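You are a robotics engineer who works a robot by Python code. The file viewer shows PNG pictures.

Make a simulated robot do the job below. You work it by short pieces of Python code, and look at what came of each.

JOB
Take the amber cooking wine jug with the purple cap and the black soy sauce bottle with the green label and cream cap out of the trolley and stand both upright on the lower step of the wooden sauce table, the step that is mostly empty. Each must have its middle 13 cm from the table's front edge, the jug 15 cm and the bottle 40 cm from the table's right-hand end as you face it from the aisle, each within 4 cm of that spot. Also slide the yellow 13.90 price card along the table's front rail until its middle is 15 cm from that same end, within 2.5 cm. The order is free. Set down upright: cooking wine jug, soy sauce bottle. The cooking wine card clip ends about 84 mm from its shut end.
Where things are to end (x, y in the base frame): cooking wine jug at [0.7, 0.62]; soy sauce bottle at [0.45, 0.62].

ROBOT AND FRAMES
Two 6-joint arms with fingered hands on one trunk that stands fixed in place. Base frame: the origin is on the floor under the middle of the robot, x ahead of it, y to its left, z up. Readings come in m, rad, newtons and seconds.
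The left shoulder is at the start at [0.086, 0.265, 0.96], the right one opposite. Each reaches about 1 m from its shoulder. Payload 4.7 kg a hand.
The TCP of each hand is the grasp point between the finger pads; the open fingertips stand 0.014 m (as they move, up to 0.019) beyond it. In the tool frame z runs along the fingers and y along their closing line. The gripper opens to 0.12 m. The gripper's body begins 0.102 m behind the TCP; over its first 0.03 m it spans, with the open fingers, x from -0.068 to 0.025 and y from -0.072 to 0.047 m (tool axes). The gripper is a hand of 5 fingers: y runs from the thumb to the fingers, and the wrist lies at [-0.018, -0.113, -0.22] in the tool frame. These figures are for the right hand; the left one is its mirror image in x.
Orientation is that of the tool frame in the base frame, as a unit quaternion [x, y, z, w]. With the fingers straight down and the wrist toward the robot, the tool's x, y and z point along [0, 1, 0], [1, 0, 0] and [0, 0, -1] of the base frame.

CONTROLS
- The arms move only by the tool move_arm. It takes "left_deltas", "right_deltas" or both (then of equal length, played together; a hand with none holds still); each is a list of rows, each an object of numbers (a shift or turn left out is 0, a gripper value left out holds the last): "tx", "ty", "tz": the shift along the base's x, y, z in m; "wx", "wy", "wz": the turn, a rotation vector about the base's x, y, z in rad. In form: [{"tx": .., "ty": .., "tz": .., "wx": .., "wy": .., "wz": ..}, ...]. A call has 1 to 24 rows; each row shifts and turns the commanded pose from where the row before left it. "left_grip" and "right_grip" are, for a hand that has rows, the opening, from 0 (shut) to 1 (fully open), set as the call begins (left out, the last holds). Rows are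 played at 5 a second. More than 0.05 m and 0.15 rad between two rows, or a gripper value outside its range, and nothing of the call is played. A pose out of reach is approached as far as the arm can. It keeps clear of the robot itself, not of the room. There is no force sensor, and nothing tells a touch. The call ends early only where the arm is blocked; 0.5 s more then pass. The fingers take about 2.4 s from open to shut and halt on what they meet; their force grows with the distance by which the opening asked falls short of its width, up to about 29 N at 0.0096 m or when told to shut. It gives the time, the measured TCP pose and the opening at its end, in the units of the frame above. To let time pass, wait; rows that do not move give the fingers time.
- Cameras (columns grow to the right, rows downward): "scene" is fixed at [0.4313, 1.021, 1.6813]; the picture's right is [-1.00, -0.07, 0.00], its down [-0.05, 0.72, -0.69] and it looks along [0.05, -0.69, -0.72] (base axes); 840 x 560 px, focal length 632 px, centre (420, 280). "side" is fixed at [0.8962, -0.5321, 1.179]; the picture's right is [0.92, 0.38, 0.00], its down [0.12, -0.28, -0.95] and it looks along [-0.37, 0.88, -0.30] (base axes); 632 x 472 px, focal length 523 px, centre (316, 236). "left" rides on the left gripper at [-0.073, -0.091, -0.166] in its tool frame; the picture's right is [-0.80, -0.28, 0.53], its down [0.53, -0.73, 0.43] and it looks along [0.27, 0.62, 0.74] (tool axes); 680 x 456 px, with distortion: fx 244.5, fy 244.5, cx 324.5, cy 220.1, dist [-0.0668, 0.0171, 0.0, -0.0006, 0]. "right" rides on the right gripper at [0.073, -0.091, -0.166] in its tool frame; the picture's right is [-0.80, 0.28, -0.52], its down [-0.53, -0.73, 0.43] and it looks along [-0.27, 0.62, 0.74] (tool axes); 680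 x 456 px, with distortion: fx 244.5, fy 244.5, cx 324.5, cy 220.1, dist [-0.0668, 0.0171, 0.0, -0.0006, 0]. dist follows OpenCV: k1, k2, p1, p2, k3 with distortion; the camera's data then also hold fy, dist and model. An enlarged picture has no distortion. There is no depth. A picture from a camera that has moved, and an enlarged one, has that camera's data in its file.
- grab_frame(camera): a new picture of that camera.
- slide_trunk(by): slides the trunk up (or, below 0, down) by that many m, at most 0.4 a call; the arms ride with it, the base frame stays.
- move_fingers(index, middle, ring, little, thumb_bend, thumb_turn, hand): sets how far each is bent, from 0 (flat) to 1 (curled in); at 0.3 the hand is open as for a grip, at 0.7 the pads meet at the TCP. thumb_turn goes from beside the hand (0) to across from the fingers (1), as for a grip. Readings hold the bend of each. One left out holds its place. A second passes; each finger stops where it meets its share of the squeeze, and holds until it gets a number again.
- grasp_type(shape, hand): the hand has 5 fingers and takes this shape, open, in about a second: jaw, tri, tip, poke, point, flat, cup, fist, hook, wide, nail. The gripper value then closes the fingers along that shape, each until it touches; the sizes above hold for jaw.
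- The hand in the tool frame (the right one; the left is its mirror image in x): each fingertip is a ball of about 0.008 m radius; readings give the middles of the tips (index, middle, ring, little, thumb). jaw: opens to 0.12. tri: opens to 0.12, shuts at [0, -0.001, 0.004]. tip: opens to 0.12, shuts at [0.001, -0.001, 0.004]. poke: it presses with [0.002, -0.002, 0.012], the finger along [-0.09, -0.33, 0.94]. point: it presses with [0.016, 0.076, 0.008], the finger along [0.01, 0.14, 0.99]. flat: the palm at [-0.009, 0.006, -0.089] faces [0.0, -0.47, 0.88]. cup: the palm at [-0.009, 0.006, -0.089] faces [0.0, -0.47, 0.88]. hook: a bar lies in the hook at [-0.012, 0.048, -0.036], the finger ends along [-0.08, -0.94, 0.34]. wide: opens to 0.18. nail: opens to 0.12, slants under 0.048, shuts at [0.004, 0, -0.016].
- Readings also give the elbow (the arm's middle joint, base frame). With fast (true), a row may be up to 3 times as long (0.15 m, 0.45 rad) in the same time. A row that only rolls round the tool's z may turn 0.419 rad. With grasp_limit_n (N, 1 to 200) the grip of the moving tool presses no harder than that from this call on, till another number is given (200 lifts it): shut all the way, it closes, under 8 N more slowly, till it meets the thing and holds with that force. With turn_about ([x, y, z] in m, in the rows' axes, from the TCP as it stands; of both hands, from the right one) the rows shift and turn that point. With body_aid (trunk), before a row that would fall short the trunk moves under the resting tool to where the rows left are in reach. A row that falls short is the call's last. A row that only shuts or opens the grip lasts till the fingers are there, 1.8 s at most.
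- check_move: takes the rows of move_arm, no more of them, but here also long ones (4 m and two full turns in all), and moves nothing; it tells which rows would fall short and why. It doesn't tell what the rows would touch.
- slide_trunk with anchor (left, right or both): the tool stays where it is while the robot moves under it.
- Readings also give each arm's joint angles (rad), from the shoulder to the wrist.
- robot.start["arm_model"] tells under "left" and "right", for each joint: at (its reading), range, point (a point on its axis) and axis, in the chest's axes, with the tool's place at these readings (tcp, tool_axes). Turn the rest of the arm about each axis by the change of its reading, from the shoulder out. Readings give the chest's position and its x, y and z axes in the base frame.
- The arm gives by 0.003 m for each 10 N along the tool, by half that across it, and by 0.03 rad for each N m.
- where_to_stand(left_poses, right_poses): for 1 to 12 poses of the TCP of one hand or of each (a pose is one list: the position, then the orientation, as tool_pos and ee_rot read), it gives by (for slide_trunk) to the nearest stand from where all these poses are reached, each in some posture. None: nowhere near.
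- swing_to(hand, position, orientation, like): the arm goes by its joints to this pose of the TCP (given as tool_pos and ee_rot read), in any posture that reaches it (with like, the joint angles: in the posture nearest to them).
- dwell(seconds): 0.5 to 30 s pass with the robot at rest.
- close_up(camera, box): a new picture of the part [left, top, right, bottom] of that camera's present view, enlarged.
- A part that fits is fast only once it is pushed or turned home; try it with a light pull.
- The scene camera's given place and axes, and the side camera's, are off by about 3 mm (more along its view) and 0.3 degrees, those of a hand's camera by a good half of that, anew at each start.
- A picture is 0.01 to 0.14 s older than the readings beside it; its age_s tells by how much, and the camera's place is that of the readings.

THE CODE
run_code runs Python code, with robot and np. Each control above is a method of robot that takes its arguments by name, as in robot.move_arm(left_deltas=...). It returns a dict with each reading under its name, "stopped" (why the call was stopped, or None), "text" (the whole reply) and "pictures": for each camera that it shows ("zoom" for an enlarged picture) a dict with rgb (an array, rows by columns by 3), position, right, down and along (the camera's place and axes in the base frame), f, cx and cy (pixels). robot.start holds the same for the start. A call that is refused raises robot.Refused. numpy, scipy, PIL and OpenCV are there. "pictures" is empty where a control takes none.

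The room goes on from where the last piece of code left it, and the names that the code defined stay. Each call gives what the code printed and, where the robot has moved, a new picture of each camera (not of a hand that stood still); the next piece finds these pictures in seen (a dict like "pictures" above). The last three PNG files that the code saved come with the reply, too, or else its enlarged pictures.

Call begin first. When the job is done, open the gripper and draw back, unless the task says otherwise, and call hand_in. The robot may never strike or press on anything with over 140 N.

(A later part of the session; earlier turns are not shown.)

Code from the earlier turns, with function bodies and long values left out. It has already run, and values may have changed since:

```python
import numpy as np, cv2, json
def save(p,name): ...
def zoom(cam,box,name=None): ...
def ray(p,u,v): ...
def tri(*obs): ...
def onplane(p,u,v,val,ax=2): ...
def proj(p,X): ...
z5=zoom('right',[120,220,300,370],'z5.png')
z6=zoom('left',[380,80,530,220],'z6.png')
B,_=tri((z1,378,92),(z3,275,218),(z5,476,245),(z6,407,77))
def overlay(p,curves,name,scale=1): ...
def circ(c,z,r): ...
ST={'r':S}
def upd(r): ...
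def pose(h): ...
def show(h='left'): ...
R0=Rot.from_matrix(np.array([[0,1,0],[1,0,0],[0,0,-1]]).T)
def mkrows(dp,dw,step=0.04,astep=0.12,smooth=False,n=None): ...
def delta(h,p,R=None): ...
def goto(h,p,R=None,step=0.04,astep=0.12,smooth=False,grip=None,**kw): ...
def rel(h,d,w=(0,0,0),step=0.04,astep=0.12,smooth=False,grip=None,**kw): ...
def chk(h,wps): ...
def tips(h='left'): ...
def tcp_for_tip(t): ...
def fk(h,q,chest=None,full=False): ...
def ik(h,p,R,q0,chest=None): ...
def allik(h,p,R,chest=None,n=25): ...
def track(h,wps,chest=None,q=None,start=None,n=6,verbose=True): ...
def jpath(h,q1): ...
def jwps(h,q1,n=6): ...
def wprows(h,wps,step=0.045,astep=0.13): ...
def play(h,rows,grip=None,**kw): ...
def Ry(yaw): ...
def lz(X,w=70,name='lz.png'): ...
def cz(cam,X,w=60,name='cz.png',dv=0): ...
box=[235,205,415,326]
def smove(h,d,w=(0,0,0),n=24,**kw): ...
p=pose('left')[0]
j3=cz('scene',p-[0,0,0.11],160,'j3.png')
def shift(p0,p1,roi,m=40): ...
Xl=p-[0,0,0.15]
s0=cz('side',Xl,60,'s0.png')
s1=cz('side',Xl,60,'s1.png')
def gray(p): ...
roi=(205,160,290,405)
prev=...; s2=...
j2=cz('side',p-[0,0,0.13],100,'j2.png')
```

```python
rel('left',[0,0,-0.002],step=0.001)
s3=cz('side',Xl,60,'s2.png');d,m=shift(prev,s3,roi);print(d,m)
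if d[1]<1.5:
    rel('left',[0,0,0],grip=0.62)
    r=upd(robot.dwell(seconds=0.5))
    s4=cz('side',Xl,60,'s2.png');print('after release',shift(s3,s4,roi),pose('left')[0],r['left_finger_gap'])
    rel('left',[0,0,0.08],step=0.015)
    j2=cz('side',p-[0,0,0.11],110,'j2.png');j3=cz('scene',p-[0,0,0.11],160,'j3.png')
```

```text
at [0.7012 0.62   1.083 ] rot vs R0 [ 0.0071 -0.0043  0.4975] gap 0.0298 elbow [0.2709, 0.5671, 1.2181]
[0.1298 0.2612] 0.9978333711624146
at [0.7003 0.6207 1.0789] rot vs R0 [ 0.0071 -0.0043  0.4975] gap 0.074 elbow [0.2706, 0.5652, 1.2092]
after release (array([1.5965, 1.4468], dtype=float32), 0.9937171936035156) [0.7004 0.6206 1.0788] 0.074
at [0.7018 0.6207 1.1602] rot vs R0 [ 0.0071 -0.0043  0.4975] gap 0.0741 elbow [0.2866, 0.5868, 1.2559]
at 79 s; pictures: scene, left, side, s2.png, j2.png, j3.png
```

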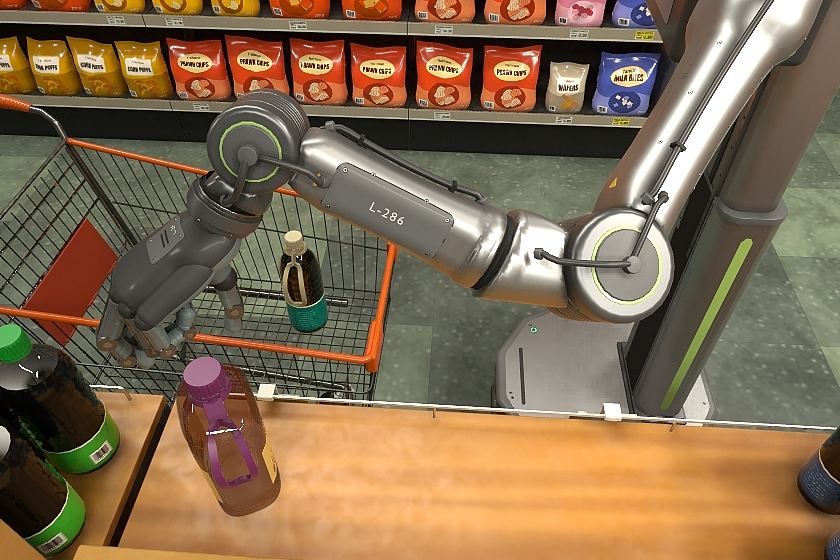

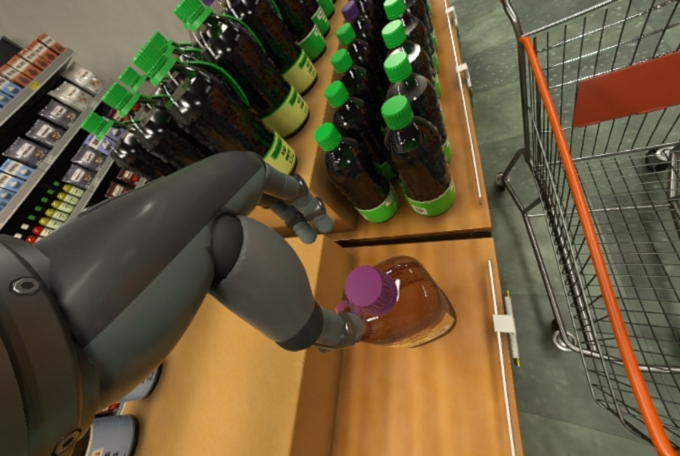

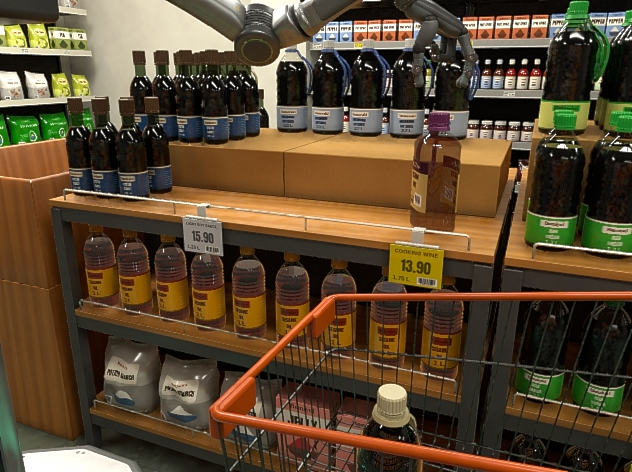

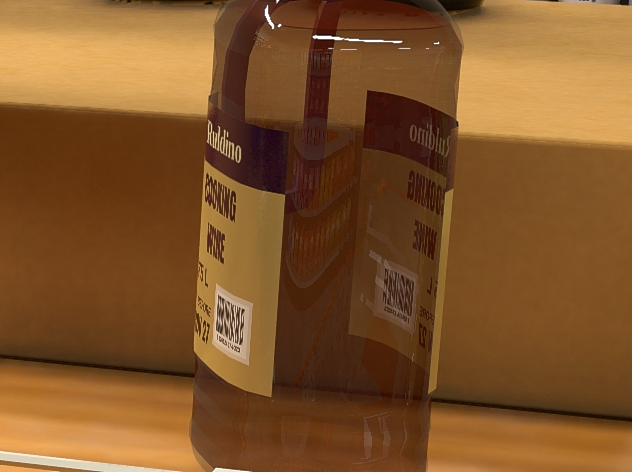

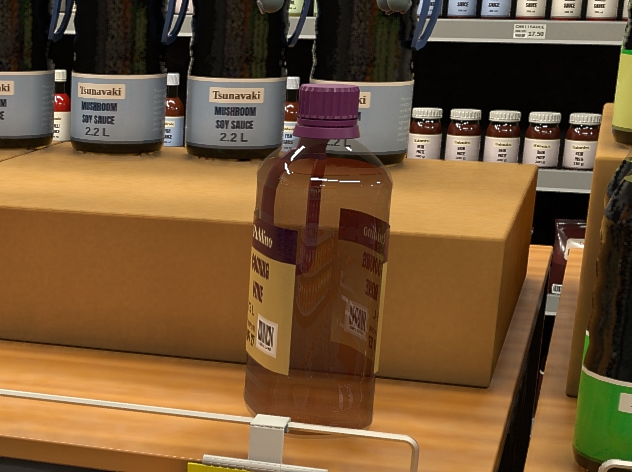

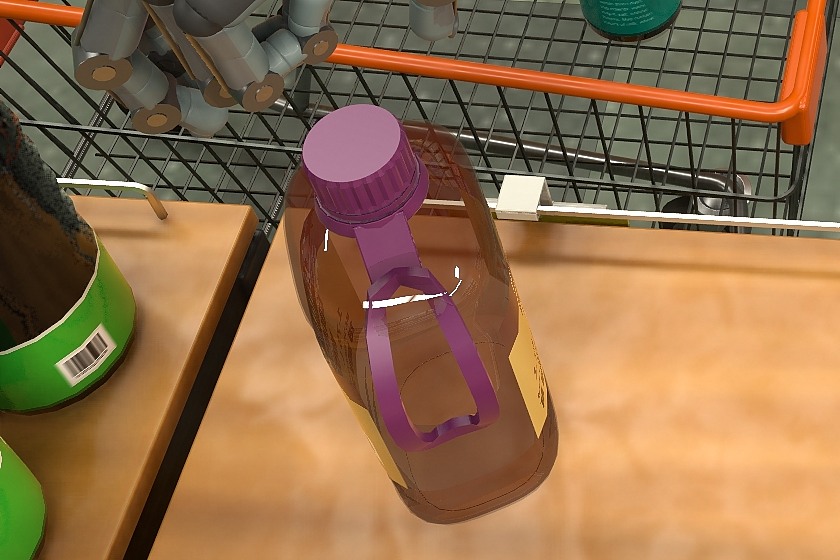

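```python
Jf=tri((j2,330,87),(j3,351,142),(seen['left'],364,286));print(Jf)
for y0,ym,y1 in ((0,0.3,0.9),(0,0.4,1.1),(-0.2,0.3,1.0)):
    print(y0,ym,y1)
    track('left',[([.763,.053,1.16],Ry(y0)),([.74,.2,1.18],Ry(y0)),([.68,.36,1.18],Ry(ym*.5)),([.58,.47,1.18],Ry(ym)),([.50,.57,1.18],Ry((ym+y1)/2+.1)),([.45,.62,1.18],Ry(y1)),([.45,.62,1.10],Ry(y1))],chest=1.455)
```

```text
(array([0.7041, 0.6182, 1.0949]), array([0.0016, 0.0017, 0.001 ]))
0 0.3 0.9
[0.763 0.053 1.16 ] q [ 0.8528 -0.1462  0.      1.4887 -0.2014 -1.6699  0.2445] emax 0.0000 elbow [0.3974 0.1565 1.1894] min elbow z 1.164
[0.74 0.2  1.18] q [ 0.7664  0.1459  0.      1.7138  0.0876 -1.8088  0.2195] emax 0.0000 elbow [0.4006 0.2858 1.173 ] min elbow z 1.173
[0.68 0.36 1.18] q [ 0.6013  0.5102  0.      1.9052  0.3749 -1.839   0.4132] emax 0.0000 elbow [0.3447 0.4473 1.174 ] min elbow z 1.166
[0.58 0.47 1.18] q [ 0.3509  0.9006  0.      2.1133  0.6534 -1.7401  0.7288] emax 0.0000 elbow [0.2282 0.5916 1.2226] min elbow z 1.176
[0.5  0.57 1.18] q [ 0.0922  1.2506  0.      2.1839  0.7325 -1.631   1.2251] emax 0.0000 elbow [0.1262 0.671  1.3249] min elbow z 1.235
[0.45 0.62 1.18] q [-0.1439  1.5217  0.      2.196   0.8044 -1.451   1.5523] emax 0.0000 elbow [0.077  0.6943 1.4316] min elbow z 1.339
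[0.45 0.62 1.1 ] q [-0.1346  1.2239  0.      2.137   0.5762 -1.52    1.3836] emax 0.0000 elbow [0.0636 0.669  1.3084] min elbow z 1.308
0 0.4 1.1
[0.763 0.053 1.16 ] q [ 0.8528 -0.1462  0.      1.4887 -0.2014 -1.6699  0.2445] emax 0.0000 elbow [0.3974 0.1565 1.1894] min elbow z 1.164
[0.74 0.2  1.18] q [ 0.7664  0.1459  0.      1.7138  0.0876 -1.8088  0.2195] emax 0.0000 elbow [0.4006 0.2858 1.173 ] min elbow z 1.173
[0.68 0.36 1.18] q [ 0.605   0.4949  0.      1.9088  0.3314 -1.8602  0.4422] emax 0.0000 elbow [0.3467 0.4412 1.172 ] min elbow z 1.165
[0.58 0.47 1.18] q [ 0.3688  0.8622  0.      2.1233  0.5793 -1.8184  0.7906] emax 0.0000 elbow [0.2375 0.5801 1.2133] min elbow z 1.173
[0.5  0.57 1.18] q [ 0.1512  1.1725  0.      2.187   0.6623 -1.8006  1.302 ] emax 0.0000 elbow [0.1458 0.6581 1.2976] min elbow z 1.223
[0.45 0.62 1.18] q [-0.0172  1.3802  0.      2.1938  0.7573 -1.7308  1.6216] emax 0.0000 elbow [0.0976 0.6863 1.3739] min elbow z 1.308
[0.45 0.62 1.1 ] q [-0.0551  1.1363  0.      2.1323  0.5151 -1.7297  1.482 ] emax 0.0000 elbow [0.0844 0.6546 1.2744] min elbow z 1.274
-0.2 0.3 1.0
[0.763 0.053 1.16 ] q [ 0.8498 -0.0999  0.      1.4941 -0.0367 -1.6519  0.0901] emax 0.0000 elbow [0.4027 0.1756 1.1887] min elbow z 1.166
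[0.74 0.2  1.18] q [ 0.7651  0.199   0.      1.6968  0.2628 -1.7711  0.0899] emax 0.0000 elbow [0.4022 0.308  1.1773] min elbow z 1.176
[0.68 0.36 1.18] q [ 0.6013  0.5102  0.      1.9052  0.3749 -1.839   0.4132] emax 0.0000 elbow [0.3447 0.4473 1.174 ] min elbow z 1.169
[0.58 0.47 1.18] q [ 0.3509  0.9006  0.      2.1133  0.6534 -1.7401  0.7288] emax 0.0000 elbow [0.2282 0.5916 1.2226] min elbow z 1.176
[0.5  0.57 1.18] q [ 0.1121  1.2245  0.      2.1861  0.7094 -1.6887  1.2522] emax 0.0000 elbow [0.1325 0.667  1.3155] min elbow z 1.234
[0.45 0.62 1.18] q [-0.0769  1.4475  0.      2.1974  0.7827 -1.5967  1.5854] emax 0.0000 elbow [0.0861 0.6912 1.401 ] min elbow z 1.328
[0.45 0.62 1.1 ] q [-0.0945  1.1794  0.      2.1369  0.5458 -1.6272  1.4339] emax 0.0000 elbow [0.0735 0.6621 1.2908] min elbow z 1.291
at 79 s; pictures: none, as the robot has not moved
```

```python
goto('left',[0.74,0.38,1.17],Ry(0.2))
goto('left',[0.7625,0.0525,1.0],R0)
r=upd(robot.slide_trunk(by=-0.10))
goto('left',[0.7625,0.0525,0.85],R0,step=0.02)
show()
b1=lz(B,70,'b1.png');b2=cz('side',B,60,'b2.png');b3=cz('scene',B,60,'b3.png')
```

```text
at [0.7413 0.3778 1.1704] err [ 0.0013 -0.0022  0.0004] rot err [0.0013 0.0015 0.0054] gap 0.0741 elbow [0.3709, 0.4393, 1.19]
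at [0.7595 0.0536 0.9954] err [-0.003   0.0011 -0.0046] rot err [-0.0057  0.0028  0.    ] gap 0.0741 elbow [0.3362, 0.1564, 1.128]
at [0.7629 0.054  0.85  ] err [0.0004 0.0015 0.    ] rot err [ 0.0057 -0.0028 -0.0028] gap 0.0741 elbow [0.3318, 0.1588, 1.0274]
t 88.1 {'tool_pos': [0.7629, 0.054, 0.85], 'ee_rot': [0.708, 0.706, 0.003, -0.001], 'finger_gap': 0.0741, 'shape': 'tri', 'bend': [0.45, 0.45, 0.95, 0.96, 0.45, 0.99], 'fingertips': [[-0.0106, 0.0448, 0.0057], [0.0106, 0.0448, 0.0054], [0.0294, -0.0078, -0.0655], [0.0432, -0.01, -0.0729], [-0.0001, -0.0477, 0.0038]], 'joint angles': [0.63, -0.192, 0.0, 1.213, -0.278, -1.182, 0.267], 'elbow': [0.3318, 0.1588, 1.0274]} chest [0.0056, -0.0016, 1.3538]
at 88 s; pictures: scene, right, left, side, b1.png, b2.png, b3.png
```

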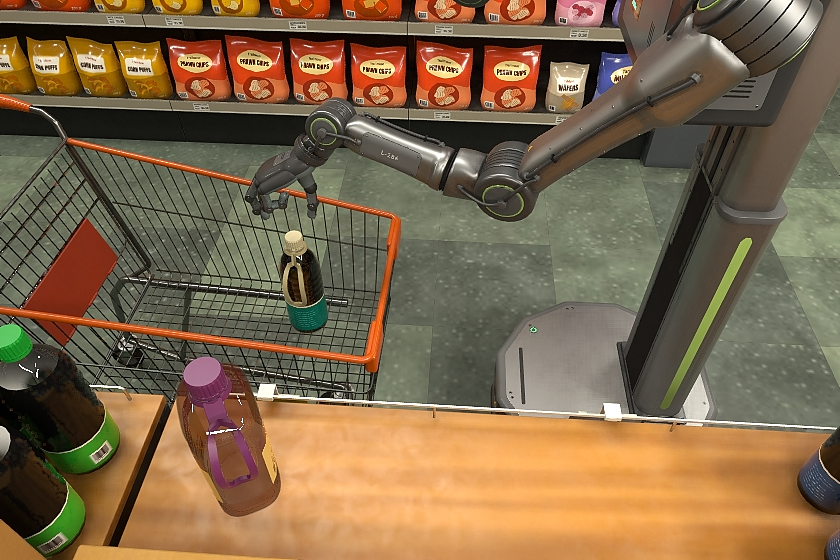

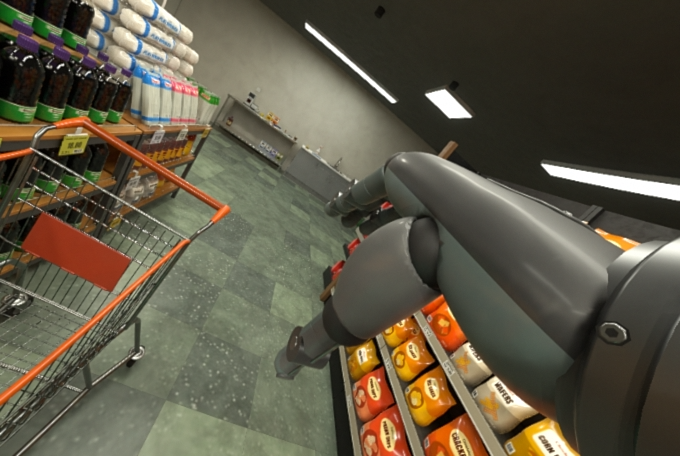

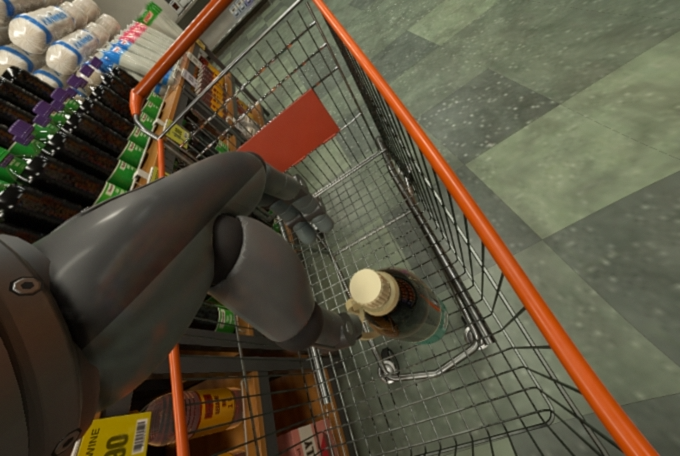

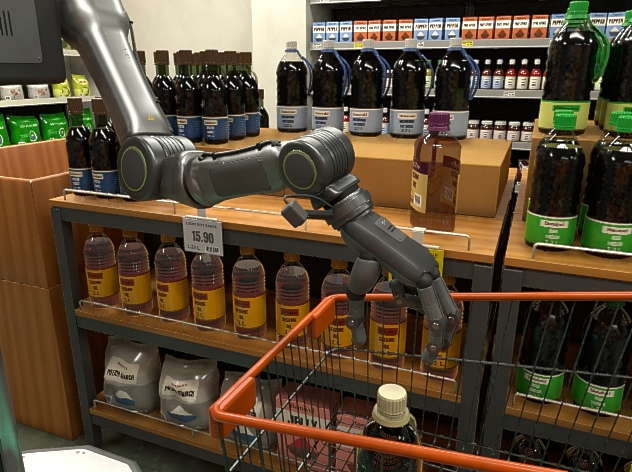

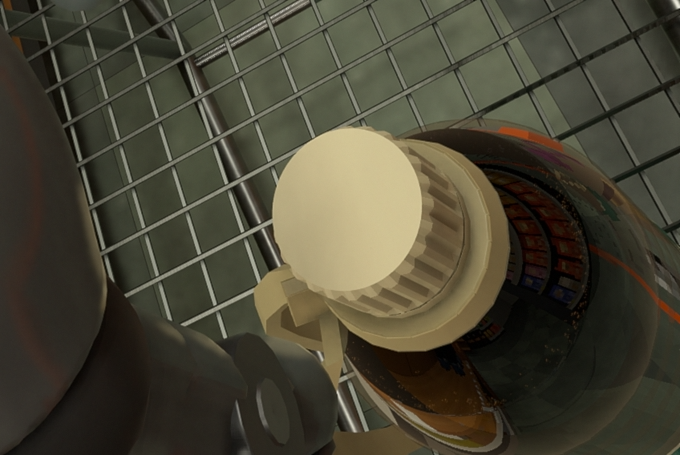

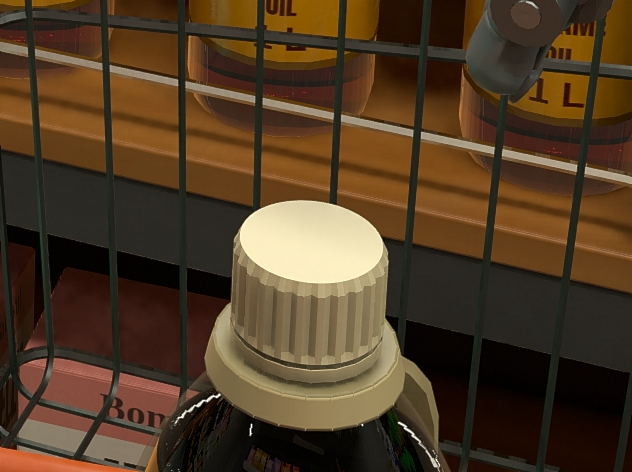

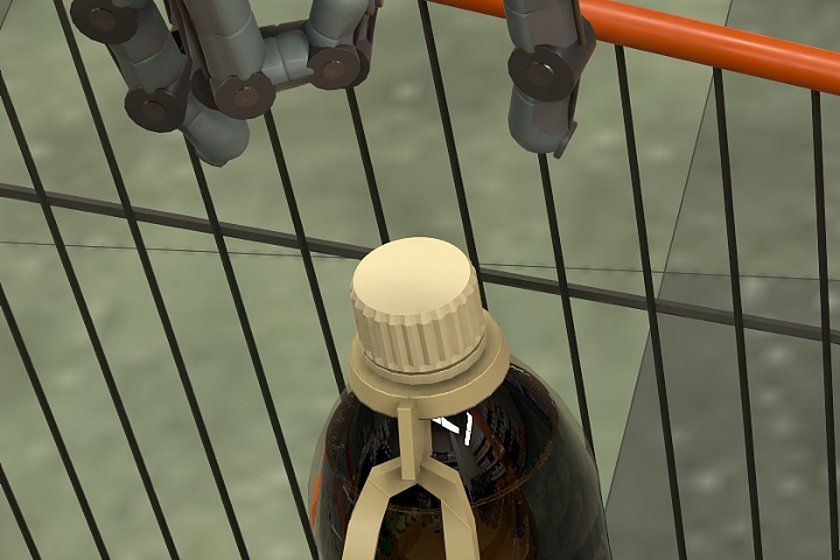

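```python
Bc,e=tri((b1,347,210),(b2,312,241),(b3,412,276),(z5,476,245),(z6,407,77));print(Bc,e,onplane(b1,347,210,0.7815))
tg=np.array([Bc[0]+0.0005,Bc[1]-0.0005,Bc[2]-0.0135])
goto('left',[tg[0],tg[1],0.80],R0,step=0.015)
goto('left',tg,R0,step=0.008)
if np.linalg.norm(pose('left')[0]-tg)>0.002: goto('left',tg,R0,step=0.008)
print(tips())
b1=lz(Bc,90,'b1.png');b2=cz('side',Bc,70,'b2.png');b3=cz('scene',Bc,60,'b3.png')
```

```text
[0.7637 0.0511 0.78  ] [0.0017 0.002  0.0021 0.0021 0.0023] [0.7636 0.049  0.7815]
at [0.764  0.0487 0.7995] err [-0.0002 -0.0019 -0.0005] rot err [-0.0014  0.0014 -0.0014] gap 0.0741 elbow [0.3335, 0.1568, 1.0277]
at [0.7645 0.051  0.7671] err [0.0003 0.0004 0.0006] rot err [-0.0014 -0.0014 -0.0014] gap 0.0741 elbow [0.3357, 0.1659, 1.0275]
[[0.8093 0.0403 0.7615]
 [0.8093 0.0615 0.7617]
 [0.7566 0.0805 0.8325]
 [0.7545 0.0943 0.8399]
 [0.7168 0.051  0.7632]]
at 91 s; pictures: scene, left, side, b1.png, b2.png, b3.png
```

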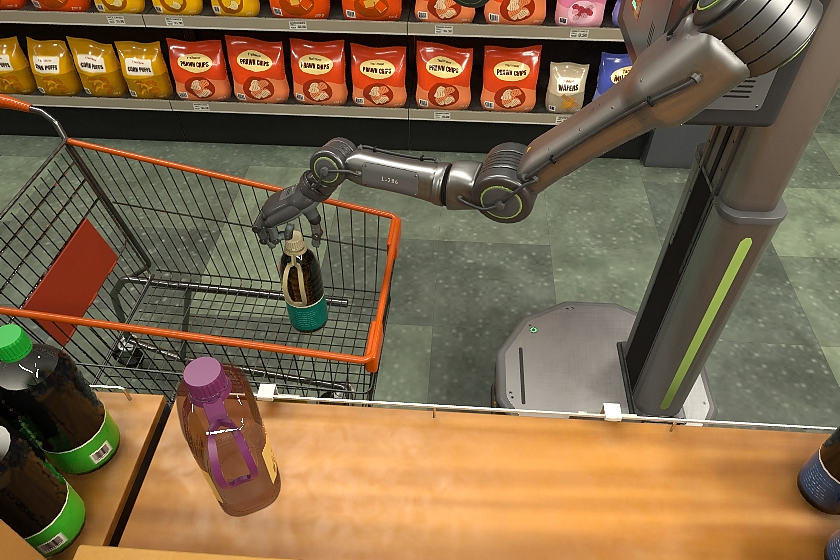

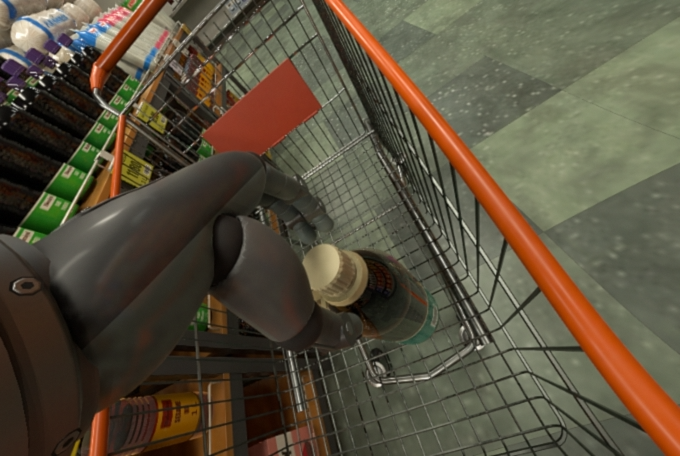

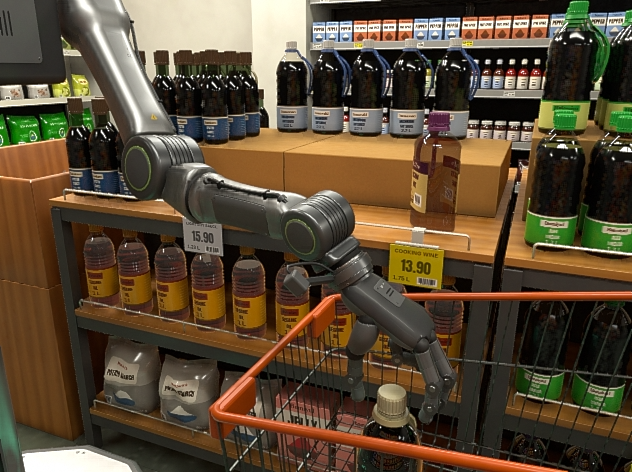

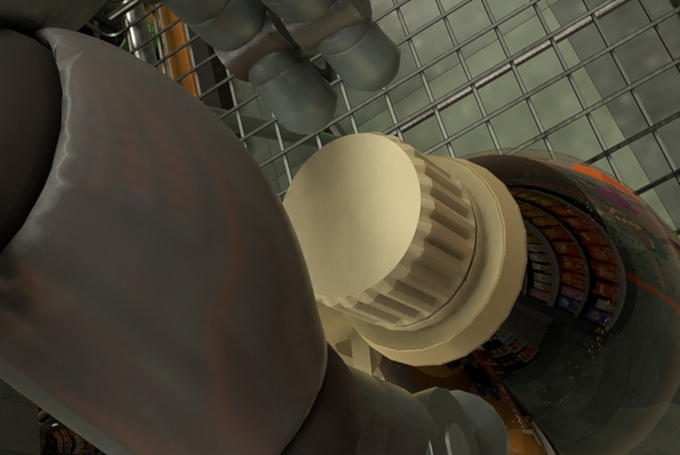

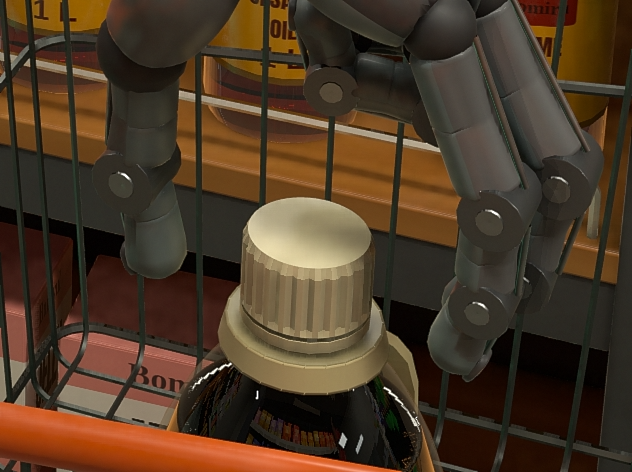

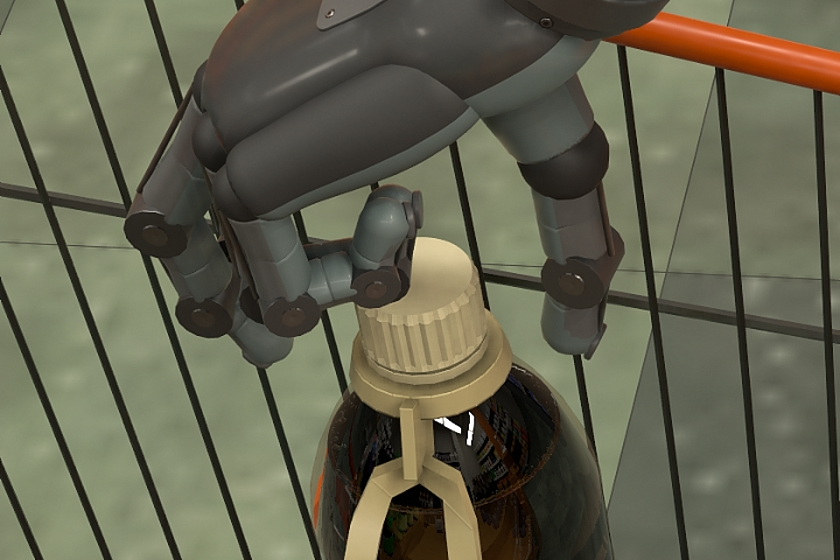

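```python
rel('left',[0,0,0],grip=0.0)
r=upd(robot.dwell(seconds=0.6));print(tips(),r['left_finger_gap'])
pB0=pose('left')[0].copy()
g0=zoom('left',box,'g0.png')
rel('left',[0,0,0.022],step=0.003);print(tips())
r=upd(robot.dwell(seconds=3));show()
g2=zoom('left',box,'g2.png')
b2=cz('side',Bc,70,'b2.png')
```

```text
at [0.7641 0.0512 0.7666] rot vs R0 [-0.0014 -0.0014 -0.0028] gap 0.0275 elbow [0.3357, 0.1659, 1.0275]
[[0.7859 0.0404 0.7627]
 [0.7848 0.0624 0.7632]
 [0.7584 0.0811 0.8443]
 [0.7572 0.0949 0.85  ]
 [0.7395 0.0512 0.7643]] 0.0274
at [0.7638 0.0504 0.7889] rot vs R0 [-0.0014  0.0014 -0.0014] gap 0.0257 elbow [0.3318, 0.1623, 1.0238]
[[0.7844 0.0399 0.7841]
 [0.7846 0.0614 0.7848]
 [0.7593 0.0798 0.8668]
 [0.7571 0.0942 0.8722]
 [0.7392 0.0504 0.7865]]
t 99.5 {'tool_pos': [0.7641, 0.0504, 0.789], 'ee_rot': [0.708, 0.707, -0.001, 0.0], 'finger_gap': 0.0256, 'shape': 'tri', 'bend': [0.61, 0.62, 1.0, 1.0, 0.59, 1.0], 'fingertips': [[-0.0102, 0.0218, 0.0051], [0.011, 0.0208, 0.0041], [0.0293, -0.0047, -0.0779], [0.0437, -0.0069, -0.0834], [0.0, -0.0246, 0.0024]], 'joint angles': [0.623, -0.185, 0.0, 1.044, -0.288, -1.011, 0.318], 'elbow': [0.3318, 0.1623, 1.0238]} chest [0.0088, -0.0016, 1.3518]
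at 99 s; pictures: scene, left, side, g0.png, g2.png, b2.png
```

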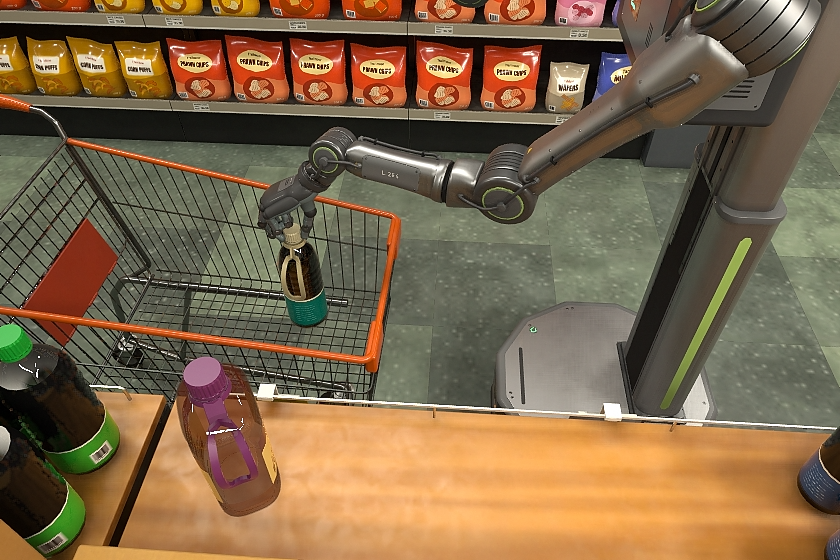

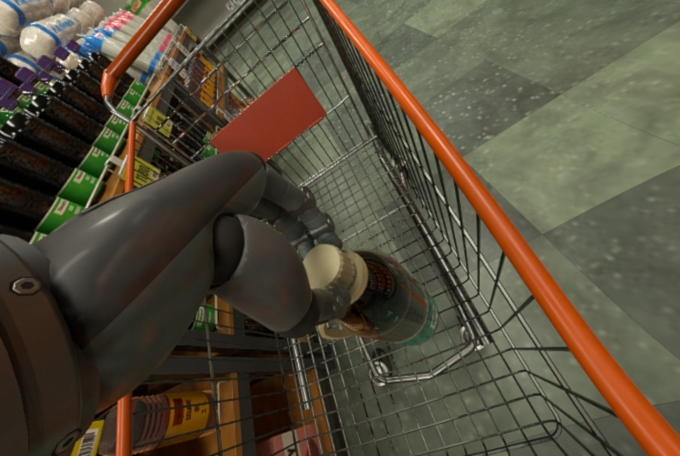

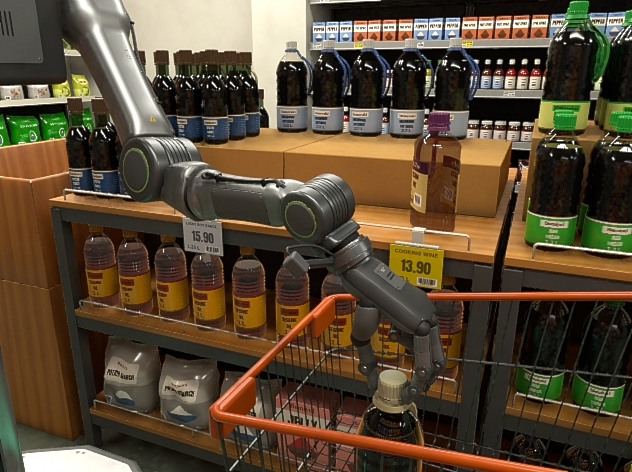

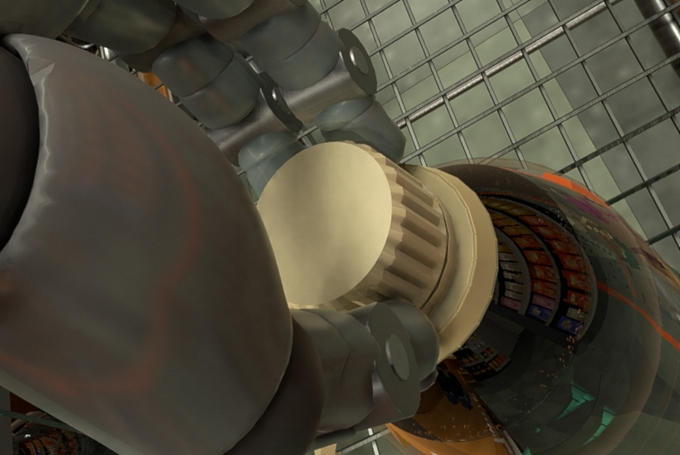

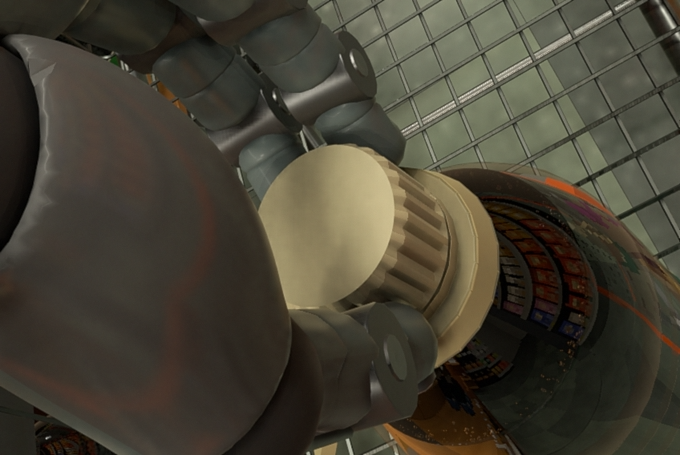

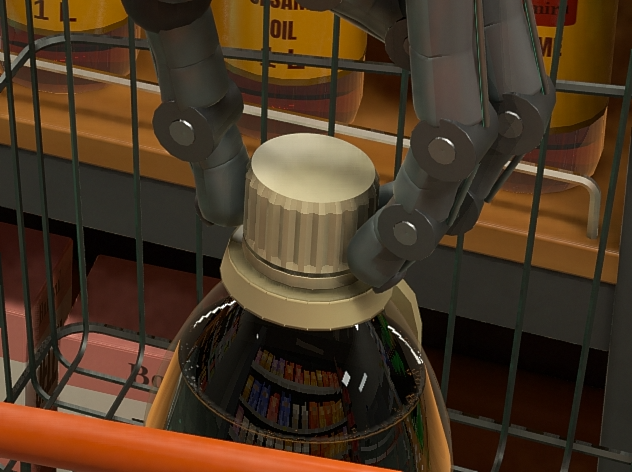

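```python
smove('left',[0,0.01,0.29])
r=upd(robot.slide_trunk(by=0.10));show()
g1=zoom('left',box,'g1.png')
p=pose('left')[0]
b2=cz('side',p-[0,0,0.12],170,'b2.png')
zc=1.183
wl=[([.74,.2,zc],Ry(0)),([.68,.36,zc],Ry(.2)),([.58,.47,zc],Ry(.45)),([.50,.57,zc],Ry(.85)),([.45,.62,zc],Ry(1.1)),([.45,.62,1.10],Ry(1.1))]
c=chk('left',wl)
```

```text
at [0.7644 0.0594 1.0796] rot vs R0 [-0.0014 -0.0014 -0.0014] gap 0.0249 elbow [0.4038, 0.164, 1.0933] q [0.871, -0.126, 0.0, 1.548, -0.18, -1.738, 0.237]
t 107.5 {'tool_pos': [0.7651, 0.0591, 1.1786], 'ee_rot': [0.708, 0.707, -0.001, 0.0], 'finger_gap': 0.0249, 'shape': 'tri', 'bend': [0.61, 0.62, 1.0, 1.0, 0.59, 1.0], 'fingertips': [[-0.0102, 0.0218, 0.0051], [0.0112, 0.0205, 0.0049], [0.0293, -0.0047, -0.0779], [0.0437, -0.0069, -0.0834], [-0.0009, -0.0247, 0.0039]], 'joint angles': [0.873, -0.126, 0.0, 1.552, -0.18, -1.745, 0.237], 'elbow': [0.4042, 0.1616, 1.1926]} chest [0.0091, -0.002, 1.4508]
every row is in reach
left fingertips at the last pose, as now bent (base frame): [[0.468, 0.637, 1.096], [0.449, 0.646, 1.096], [0.42, 0.631, 1.179], [0.406, 0.635, 1.185], [0.438, 0.599, 1.098]]
at 108 s; pictures: scene, right, left, side, g1.png, b2.png
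```

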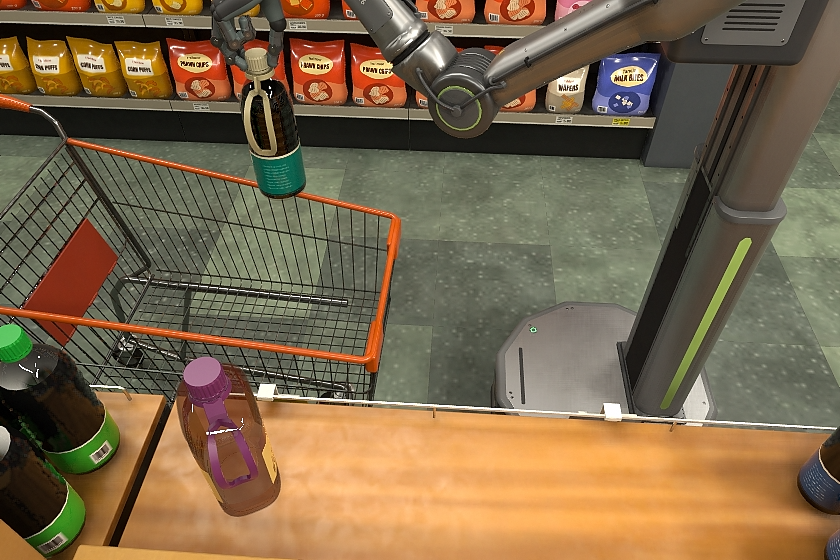

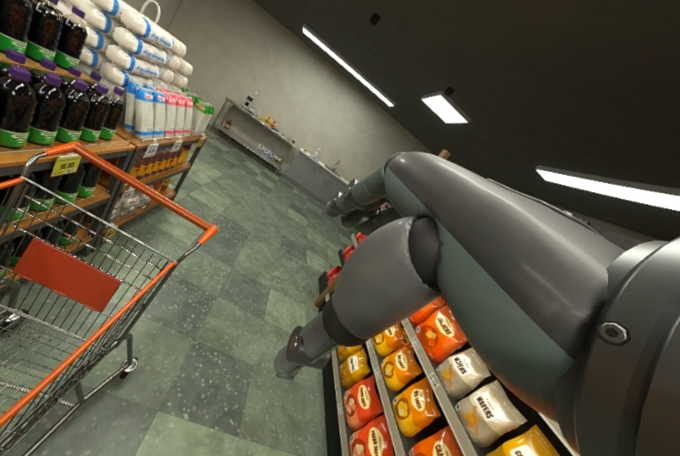

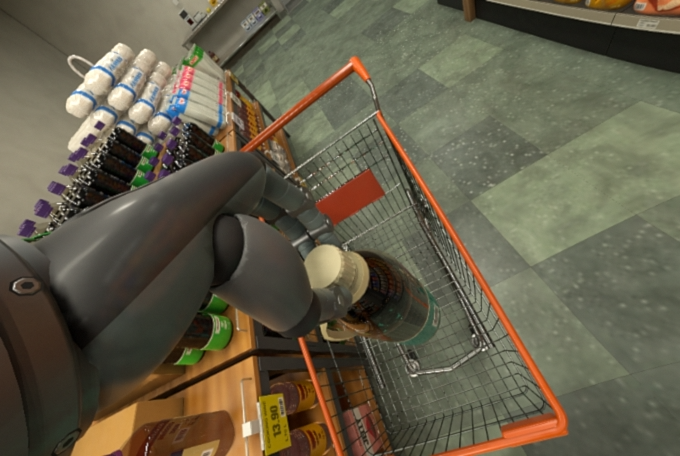

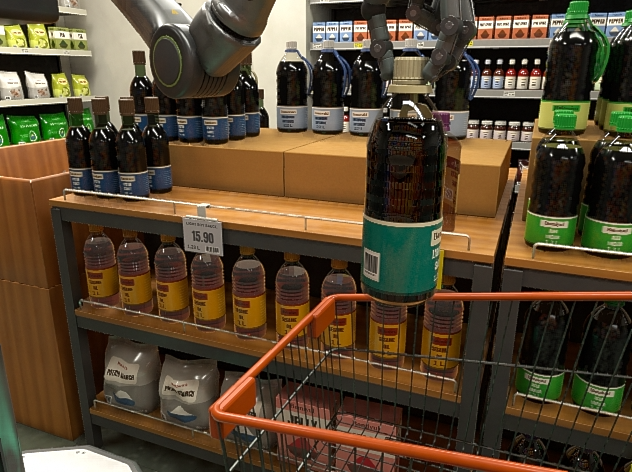

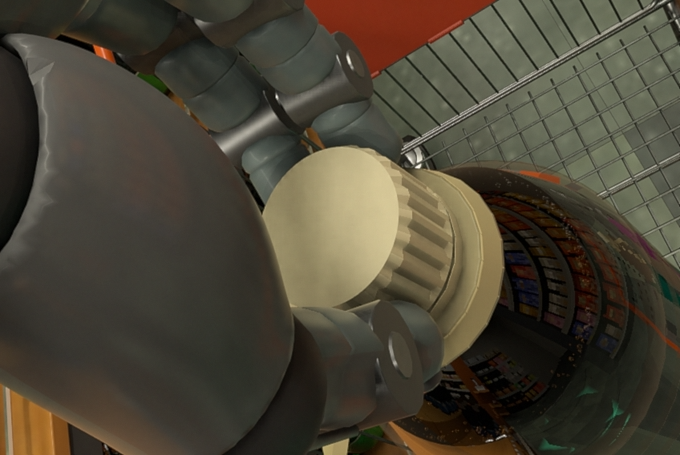

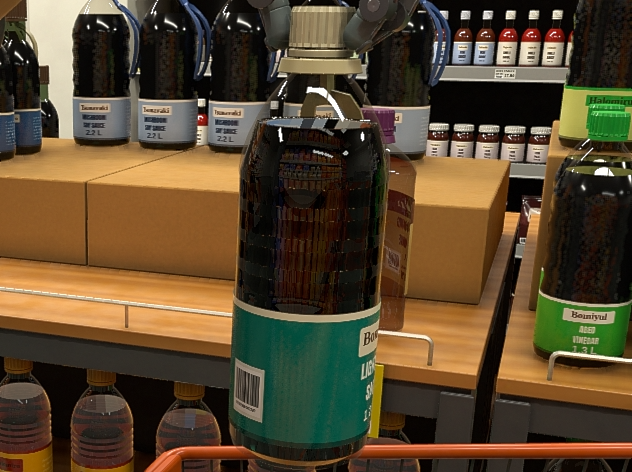

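```python
print('bottom',onplane(b2,300,466,0.059-0.04,1))
from scipy.interpolate import CubicSpline
W=np.array([[p[0],p[1],p[2],0],[.74,.2,zc,0.02],[.68,.36,zc,.2],[.58,.47,zc,.45],[.50,.56,zc,.82],[.45,.62,zc,1.1]])
L=np.r_[0,np.cumsum(np.linalg.norm(np.diff(W[:,:3],axis=0),axis=1)+0.15*np.abs(np.diff(W[:,3])))]
cs=CubicSpline(L,W,bc_type='natural');s=np.linspace(0,1,25);s=3*s**2-2*s**3
D=np.diff(cs(s*L[-1]),axis=0)
print(np.linalg.norm(D[:,:3],axis=1).max(),np.abs(D[:,3]).max())
rows=[dict(tx=float(d[0]),ty=float(d[1]),tz=float(d[2]),wz=float(d[3])) for d in D]
c=robot.check_move(left_deltas=rows);print(c['text'][:200])
assert 'every row is in reach' in c['text']
play('left',rows);show()
g1=zoom('left',box,'g1.png')
p=pose('left')[0]
b2=cz('side',p-[0,0,0.16],130,'b2.png')
```

```text
bottom [0.7716 0.019  0.9204]
0.042142484593870246 0.09716760283225889
every row is in reach
left fingertips at the last pose, as now bent (base frame): [[0.467, 0.636, 1.179], [0.449, 0.646, 1.179], [0.42, 0.631, 1.262], [0.406, 0.635, 1.268], [0.437, 0.6, 1.181]]
t 115.1 {'tool_pos': [0.4488, 0.6218, 1.1833], 'ee_rot': [0.235, 0.972, -0.003, 0.001], 'finger_gap': 0.0244, 'shape': 'tri', 'bend': [0.61, 0.62, 1.0, 1.0, 0.59, 1.0], 'fingertips': [[-0.0113, 0.0212, 0.0053], [0.0106, 0.0205, 0.0047], [0.0293, -0.0047, -0.0779], [0.0437, -0.0069, -0.0834], [-0.0009, -0.0247, 0.0039]], 'joint angles': [-0.054, 1.461, 0.0, 2.22, 0.808, -1.679, 1.682], 'elbow': [0.0914, 0.6902, 1.4042]} chest [0.0061, 0.0043, 1.451]
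at 116 s; pictures: scene, right, left, side, g1.png, b2.png
```

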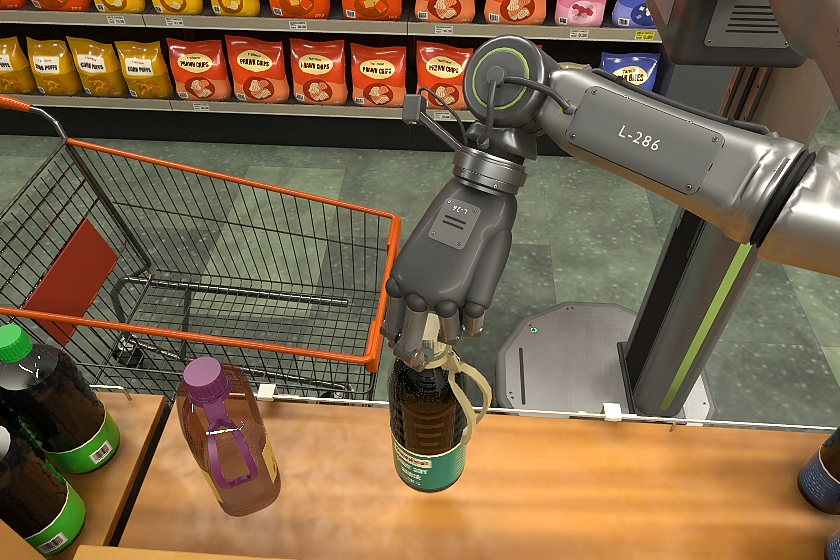

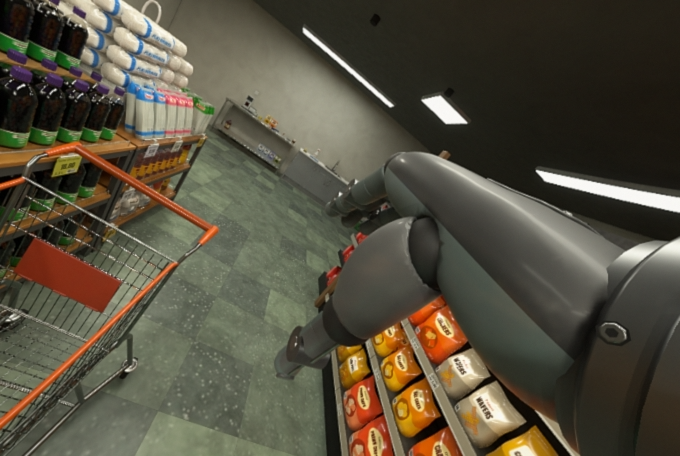

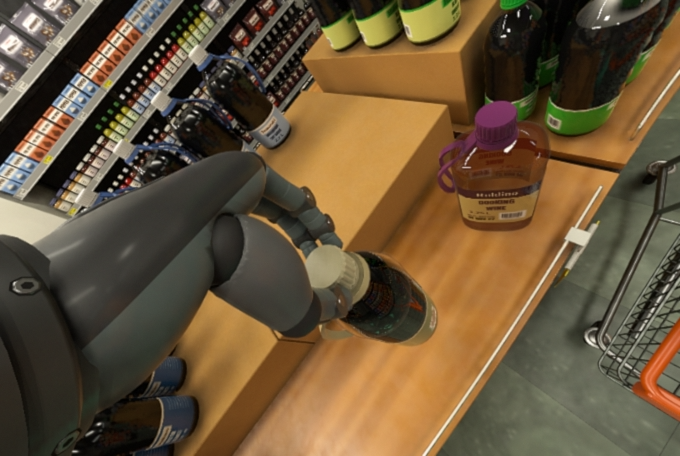

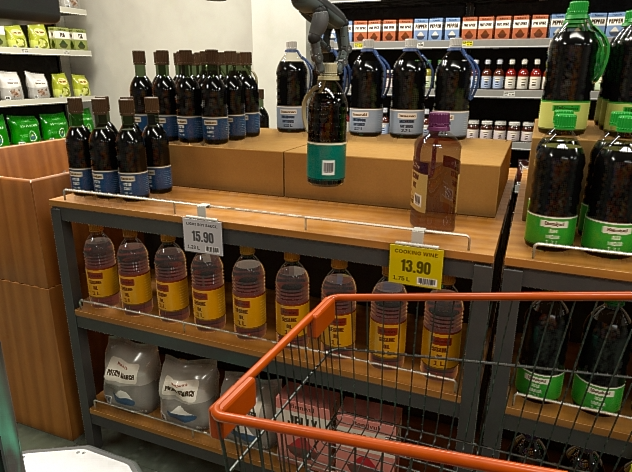

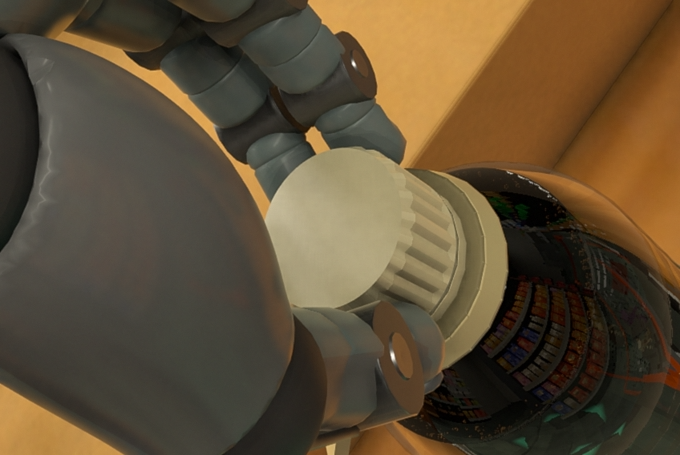

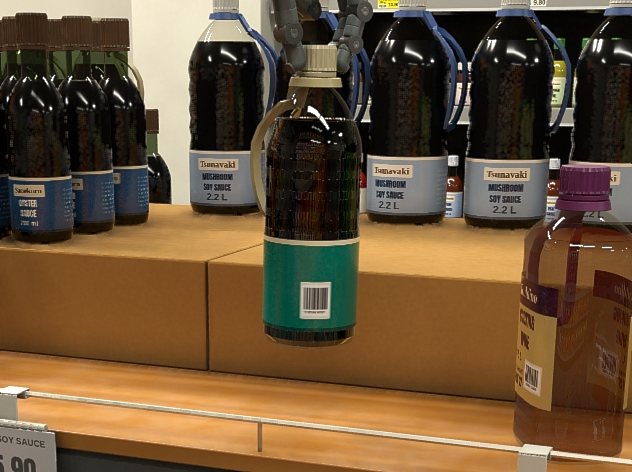

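```python
smove('left',[0.001,-0.001,1.113-p[2]],n=10)
Xl=np.array([0.45,0.62,0.90])
prev=cz('side',Xl,60,'s0.png')
uv=proj(prev,[0.46,0.58,0.885])[0].astype(int);roi=(uv[0]-60,uv[1]-130,uv[0]+70,uv[1]+60);print(roi)
still=0
for i in range(8):
    rel('left',[0,0,-0.003 if still==0 else -0.002],step=0.0015)
    s2=cz('side',Xl,60,'s2.png')
    d,m=shift(prev,s2,roi);print(i,d,m)
    prev=s2
    still=still+1 if d[1]<1.5 else 0
    if still>=2: break
g1=zoom('left',box,'g1.png');show()
b2=cz('side',[0.45,0.62,0.98],110,'b2.png')
```

```text
at [0.4489 0.6206 1.113 ] rot vs R0 [-0.003   0.003   1.0964] gap 0.0244 elbow [0.0806, 0.6688, 1.305] q [-0.072, 1.218, 0.0, 2.175, 0.585, -1.721, 1.546]
(np.int64(244), np.int64(159), np.int64(374), np.int64(349))
at [0.4494 0.6213 1.1105] rot vs R0 [-0.003   0.      1.0964] gap 0.0244 elbow [0.0785, 0.668, 1.2984]
0 [-3.9285  5.9528] 0.9993609189987183
at [0.449  0.6205 1.1086] rot vs R0 [-0.003   0.      1.0964] gap 0.0244 elbow [0.0795, 0.6648, 1.2965]
1 [0.8251 6.5121] 0.9981956481933594
at [0.4491 0.6212 1.1049] rot vs R0 [-0.006   0.003   1.0964] gap 0.0244 elbow [0.0796, 0.6651, 1.2878]
2 [-1.0521  8.0679] 0.9990577697753906
at [0.4502 0.6214 1.1033] rot vs R0 [-0.0045  0.0015  1.0964] gap 0.0245 elbow [0.0799, 0.6612, 1.2886]
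3 [4.6727 2.61  ] 0.9974265098571777
at [0.4502 0.6212 1.1029] rot vs R0 [-0.0045  0.0015  1.0964] gap 0.0247 elbow [0.0812, 0.6636, 1.2868]
4 [-0.0964  0.0308] 0.9998703002929688
at [0.4492 0.621  1.1021] rot vs R0 [-0.0045 -0.0015  1.0964] gap 0.0245 elbow [0.0812, 0.6636, 1.2868]
5 [-0.0217  0.0339] 0.9999532103538513
t 123.7 {'tool_pos': [0.4492, 0.621, 1.1021], 'ee_rot': [0.235, 0.972, -0.001, 0.002], 'finger_gap': 0.0245, 'shape': 'tri', 'bend': [0.62, 0.62, 1.0, 1.0, 0.59, 1.0], 'fingertips': [[-0.0107, 0.0212, 0.004], [0.0106, 0.0205, 0.0047], [0.0293, -0.0047, -0.0779], [0.0437, -0.0069, -0.0834], [-0.0013, -0.0252, 0.0036]], 'joint angles': [-0.077, 1.18, 0.0, 2.157, 0.546, -1.712, 1.52], 'elbow': [0.0812, 0.6636, 1.2868]} chest [0.0055, 0.0018, 1.4523]
at 124 s; pictures: scene, left, side, s2.png, g1.png, b2.png
```

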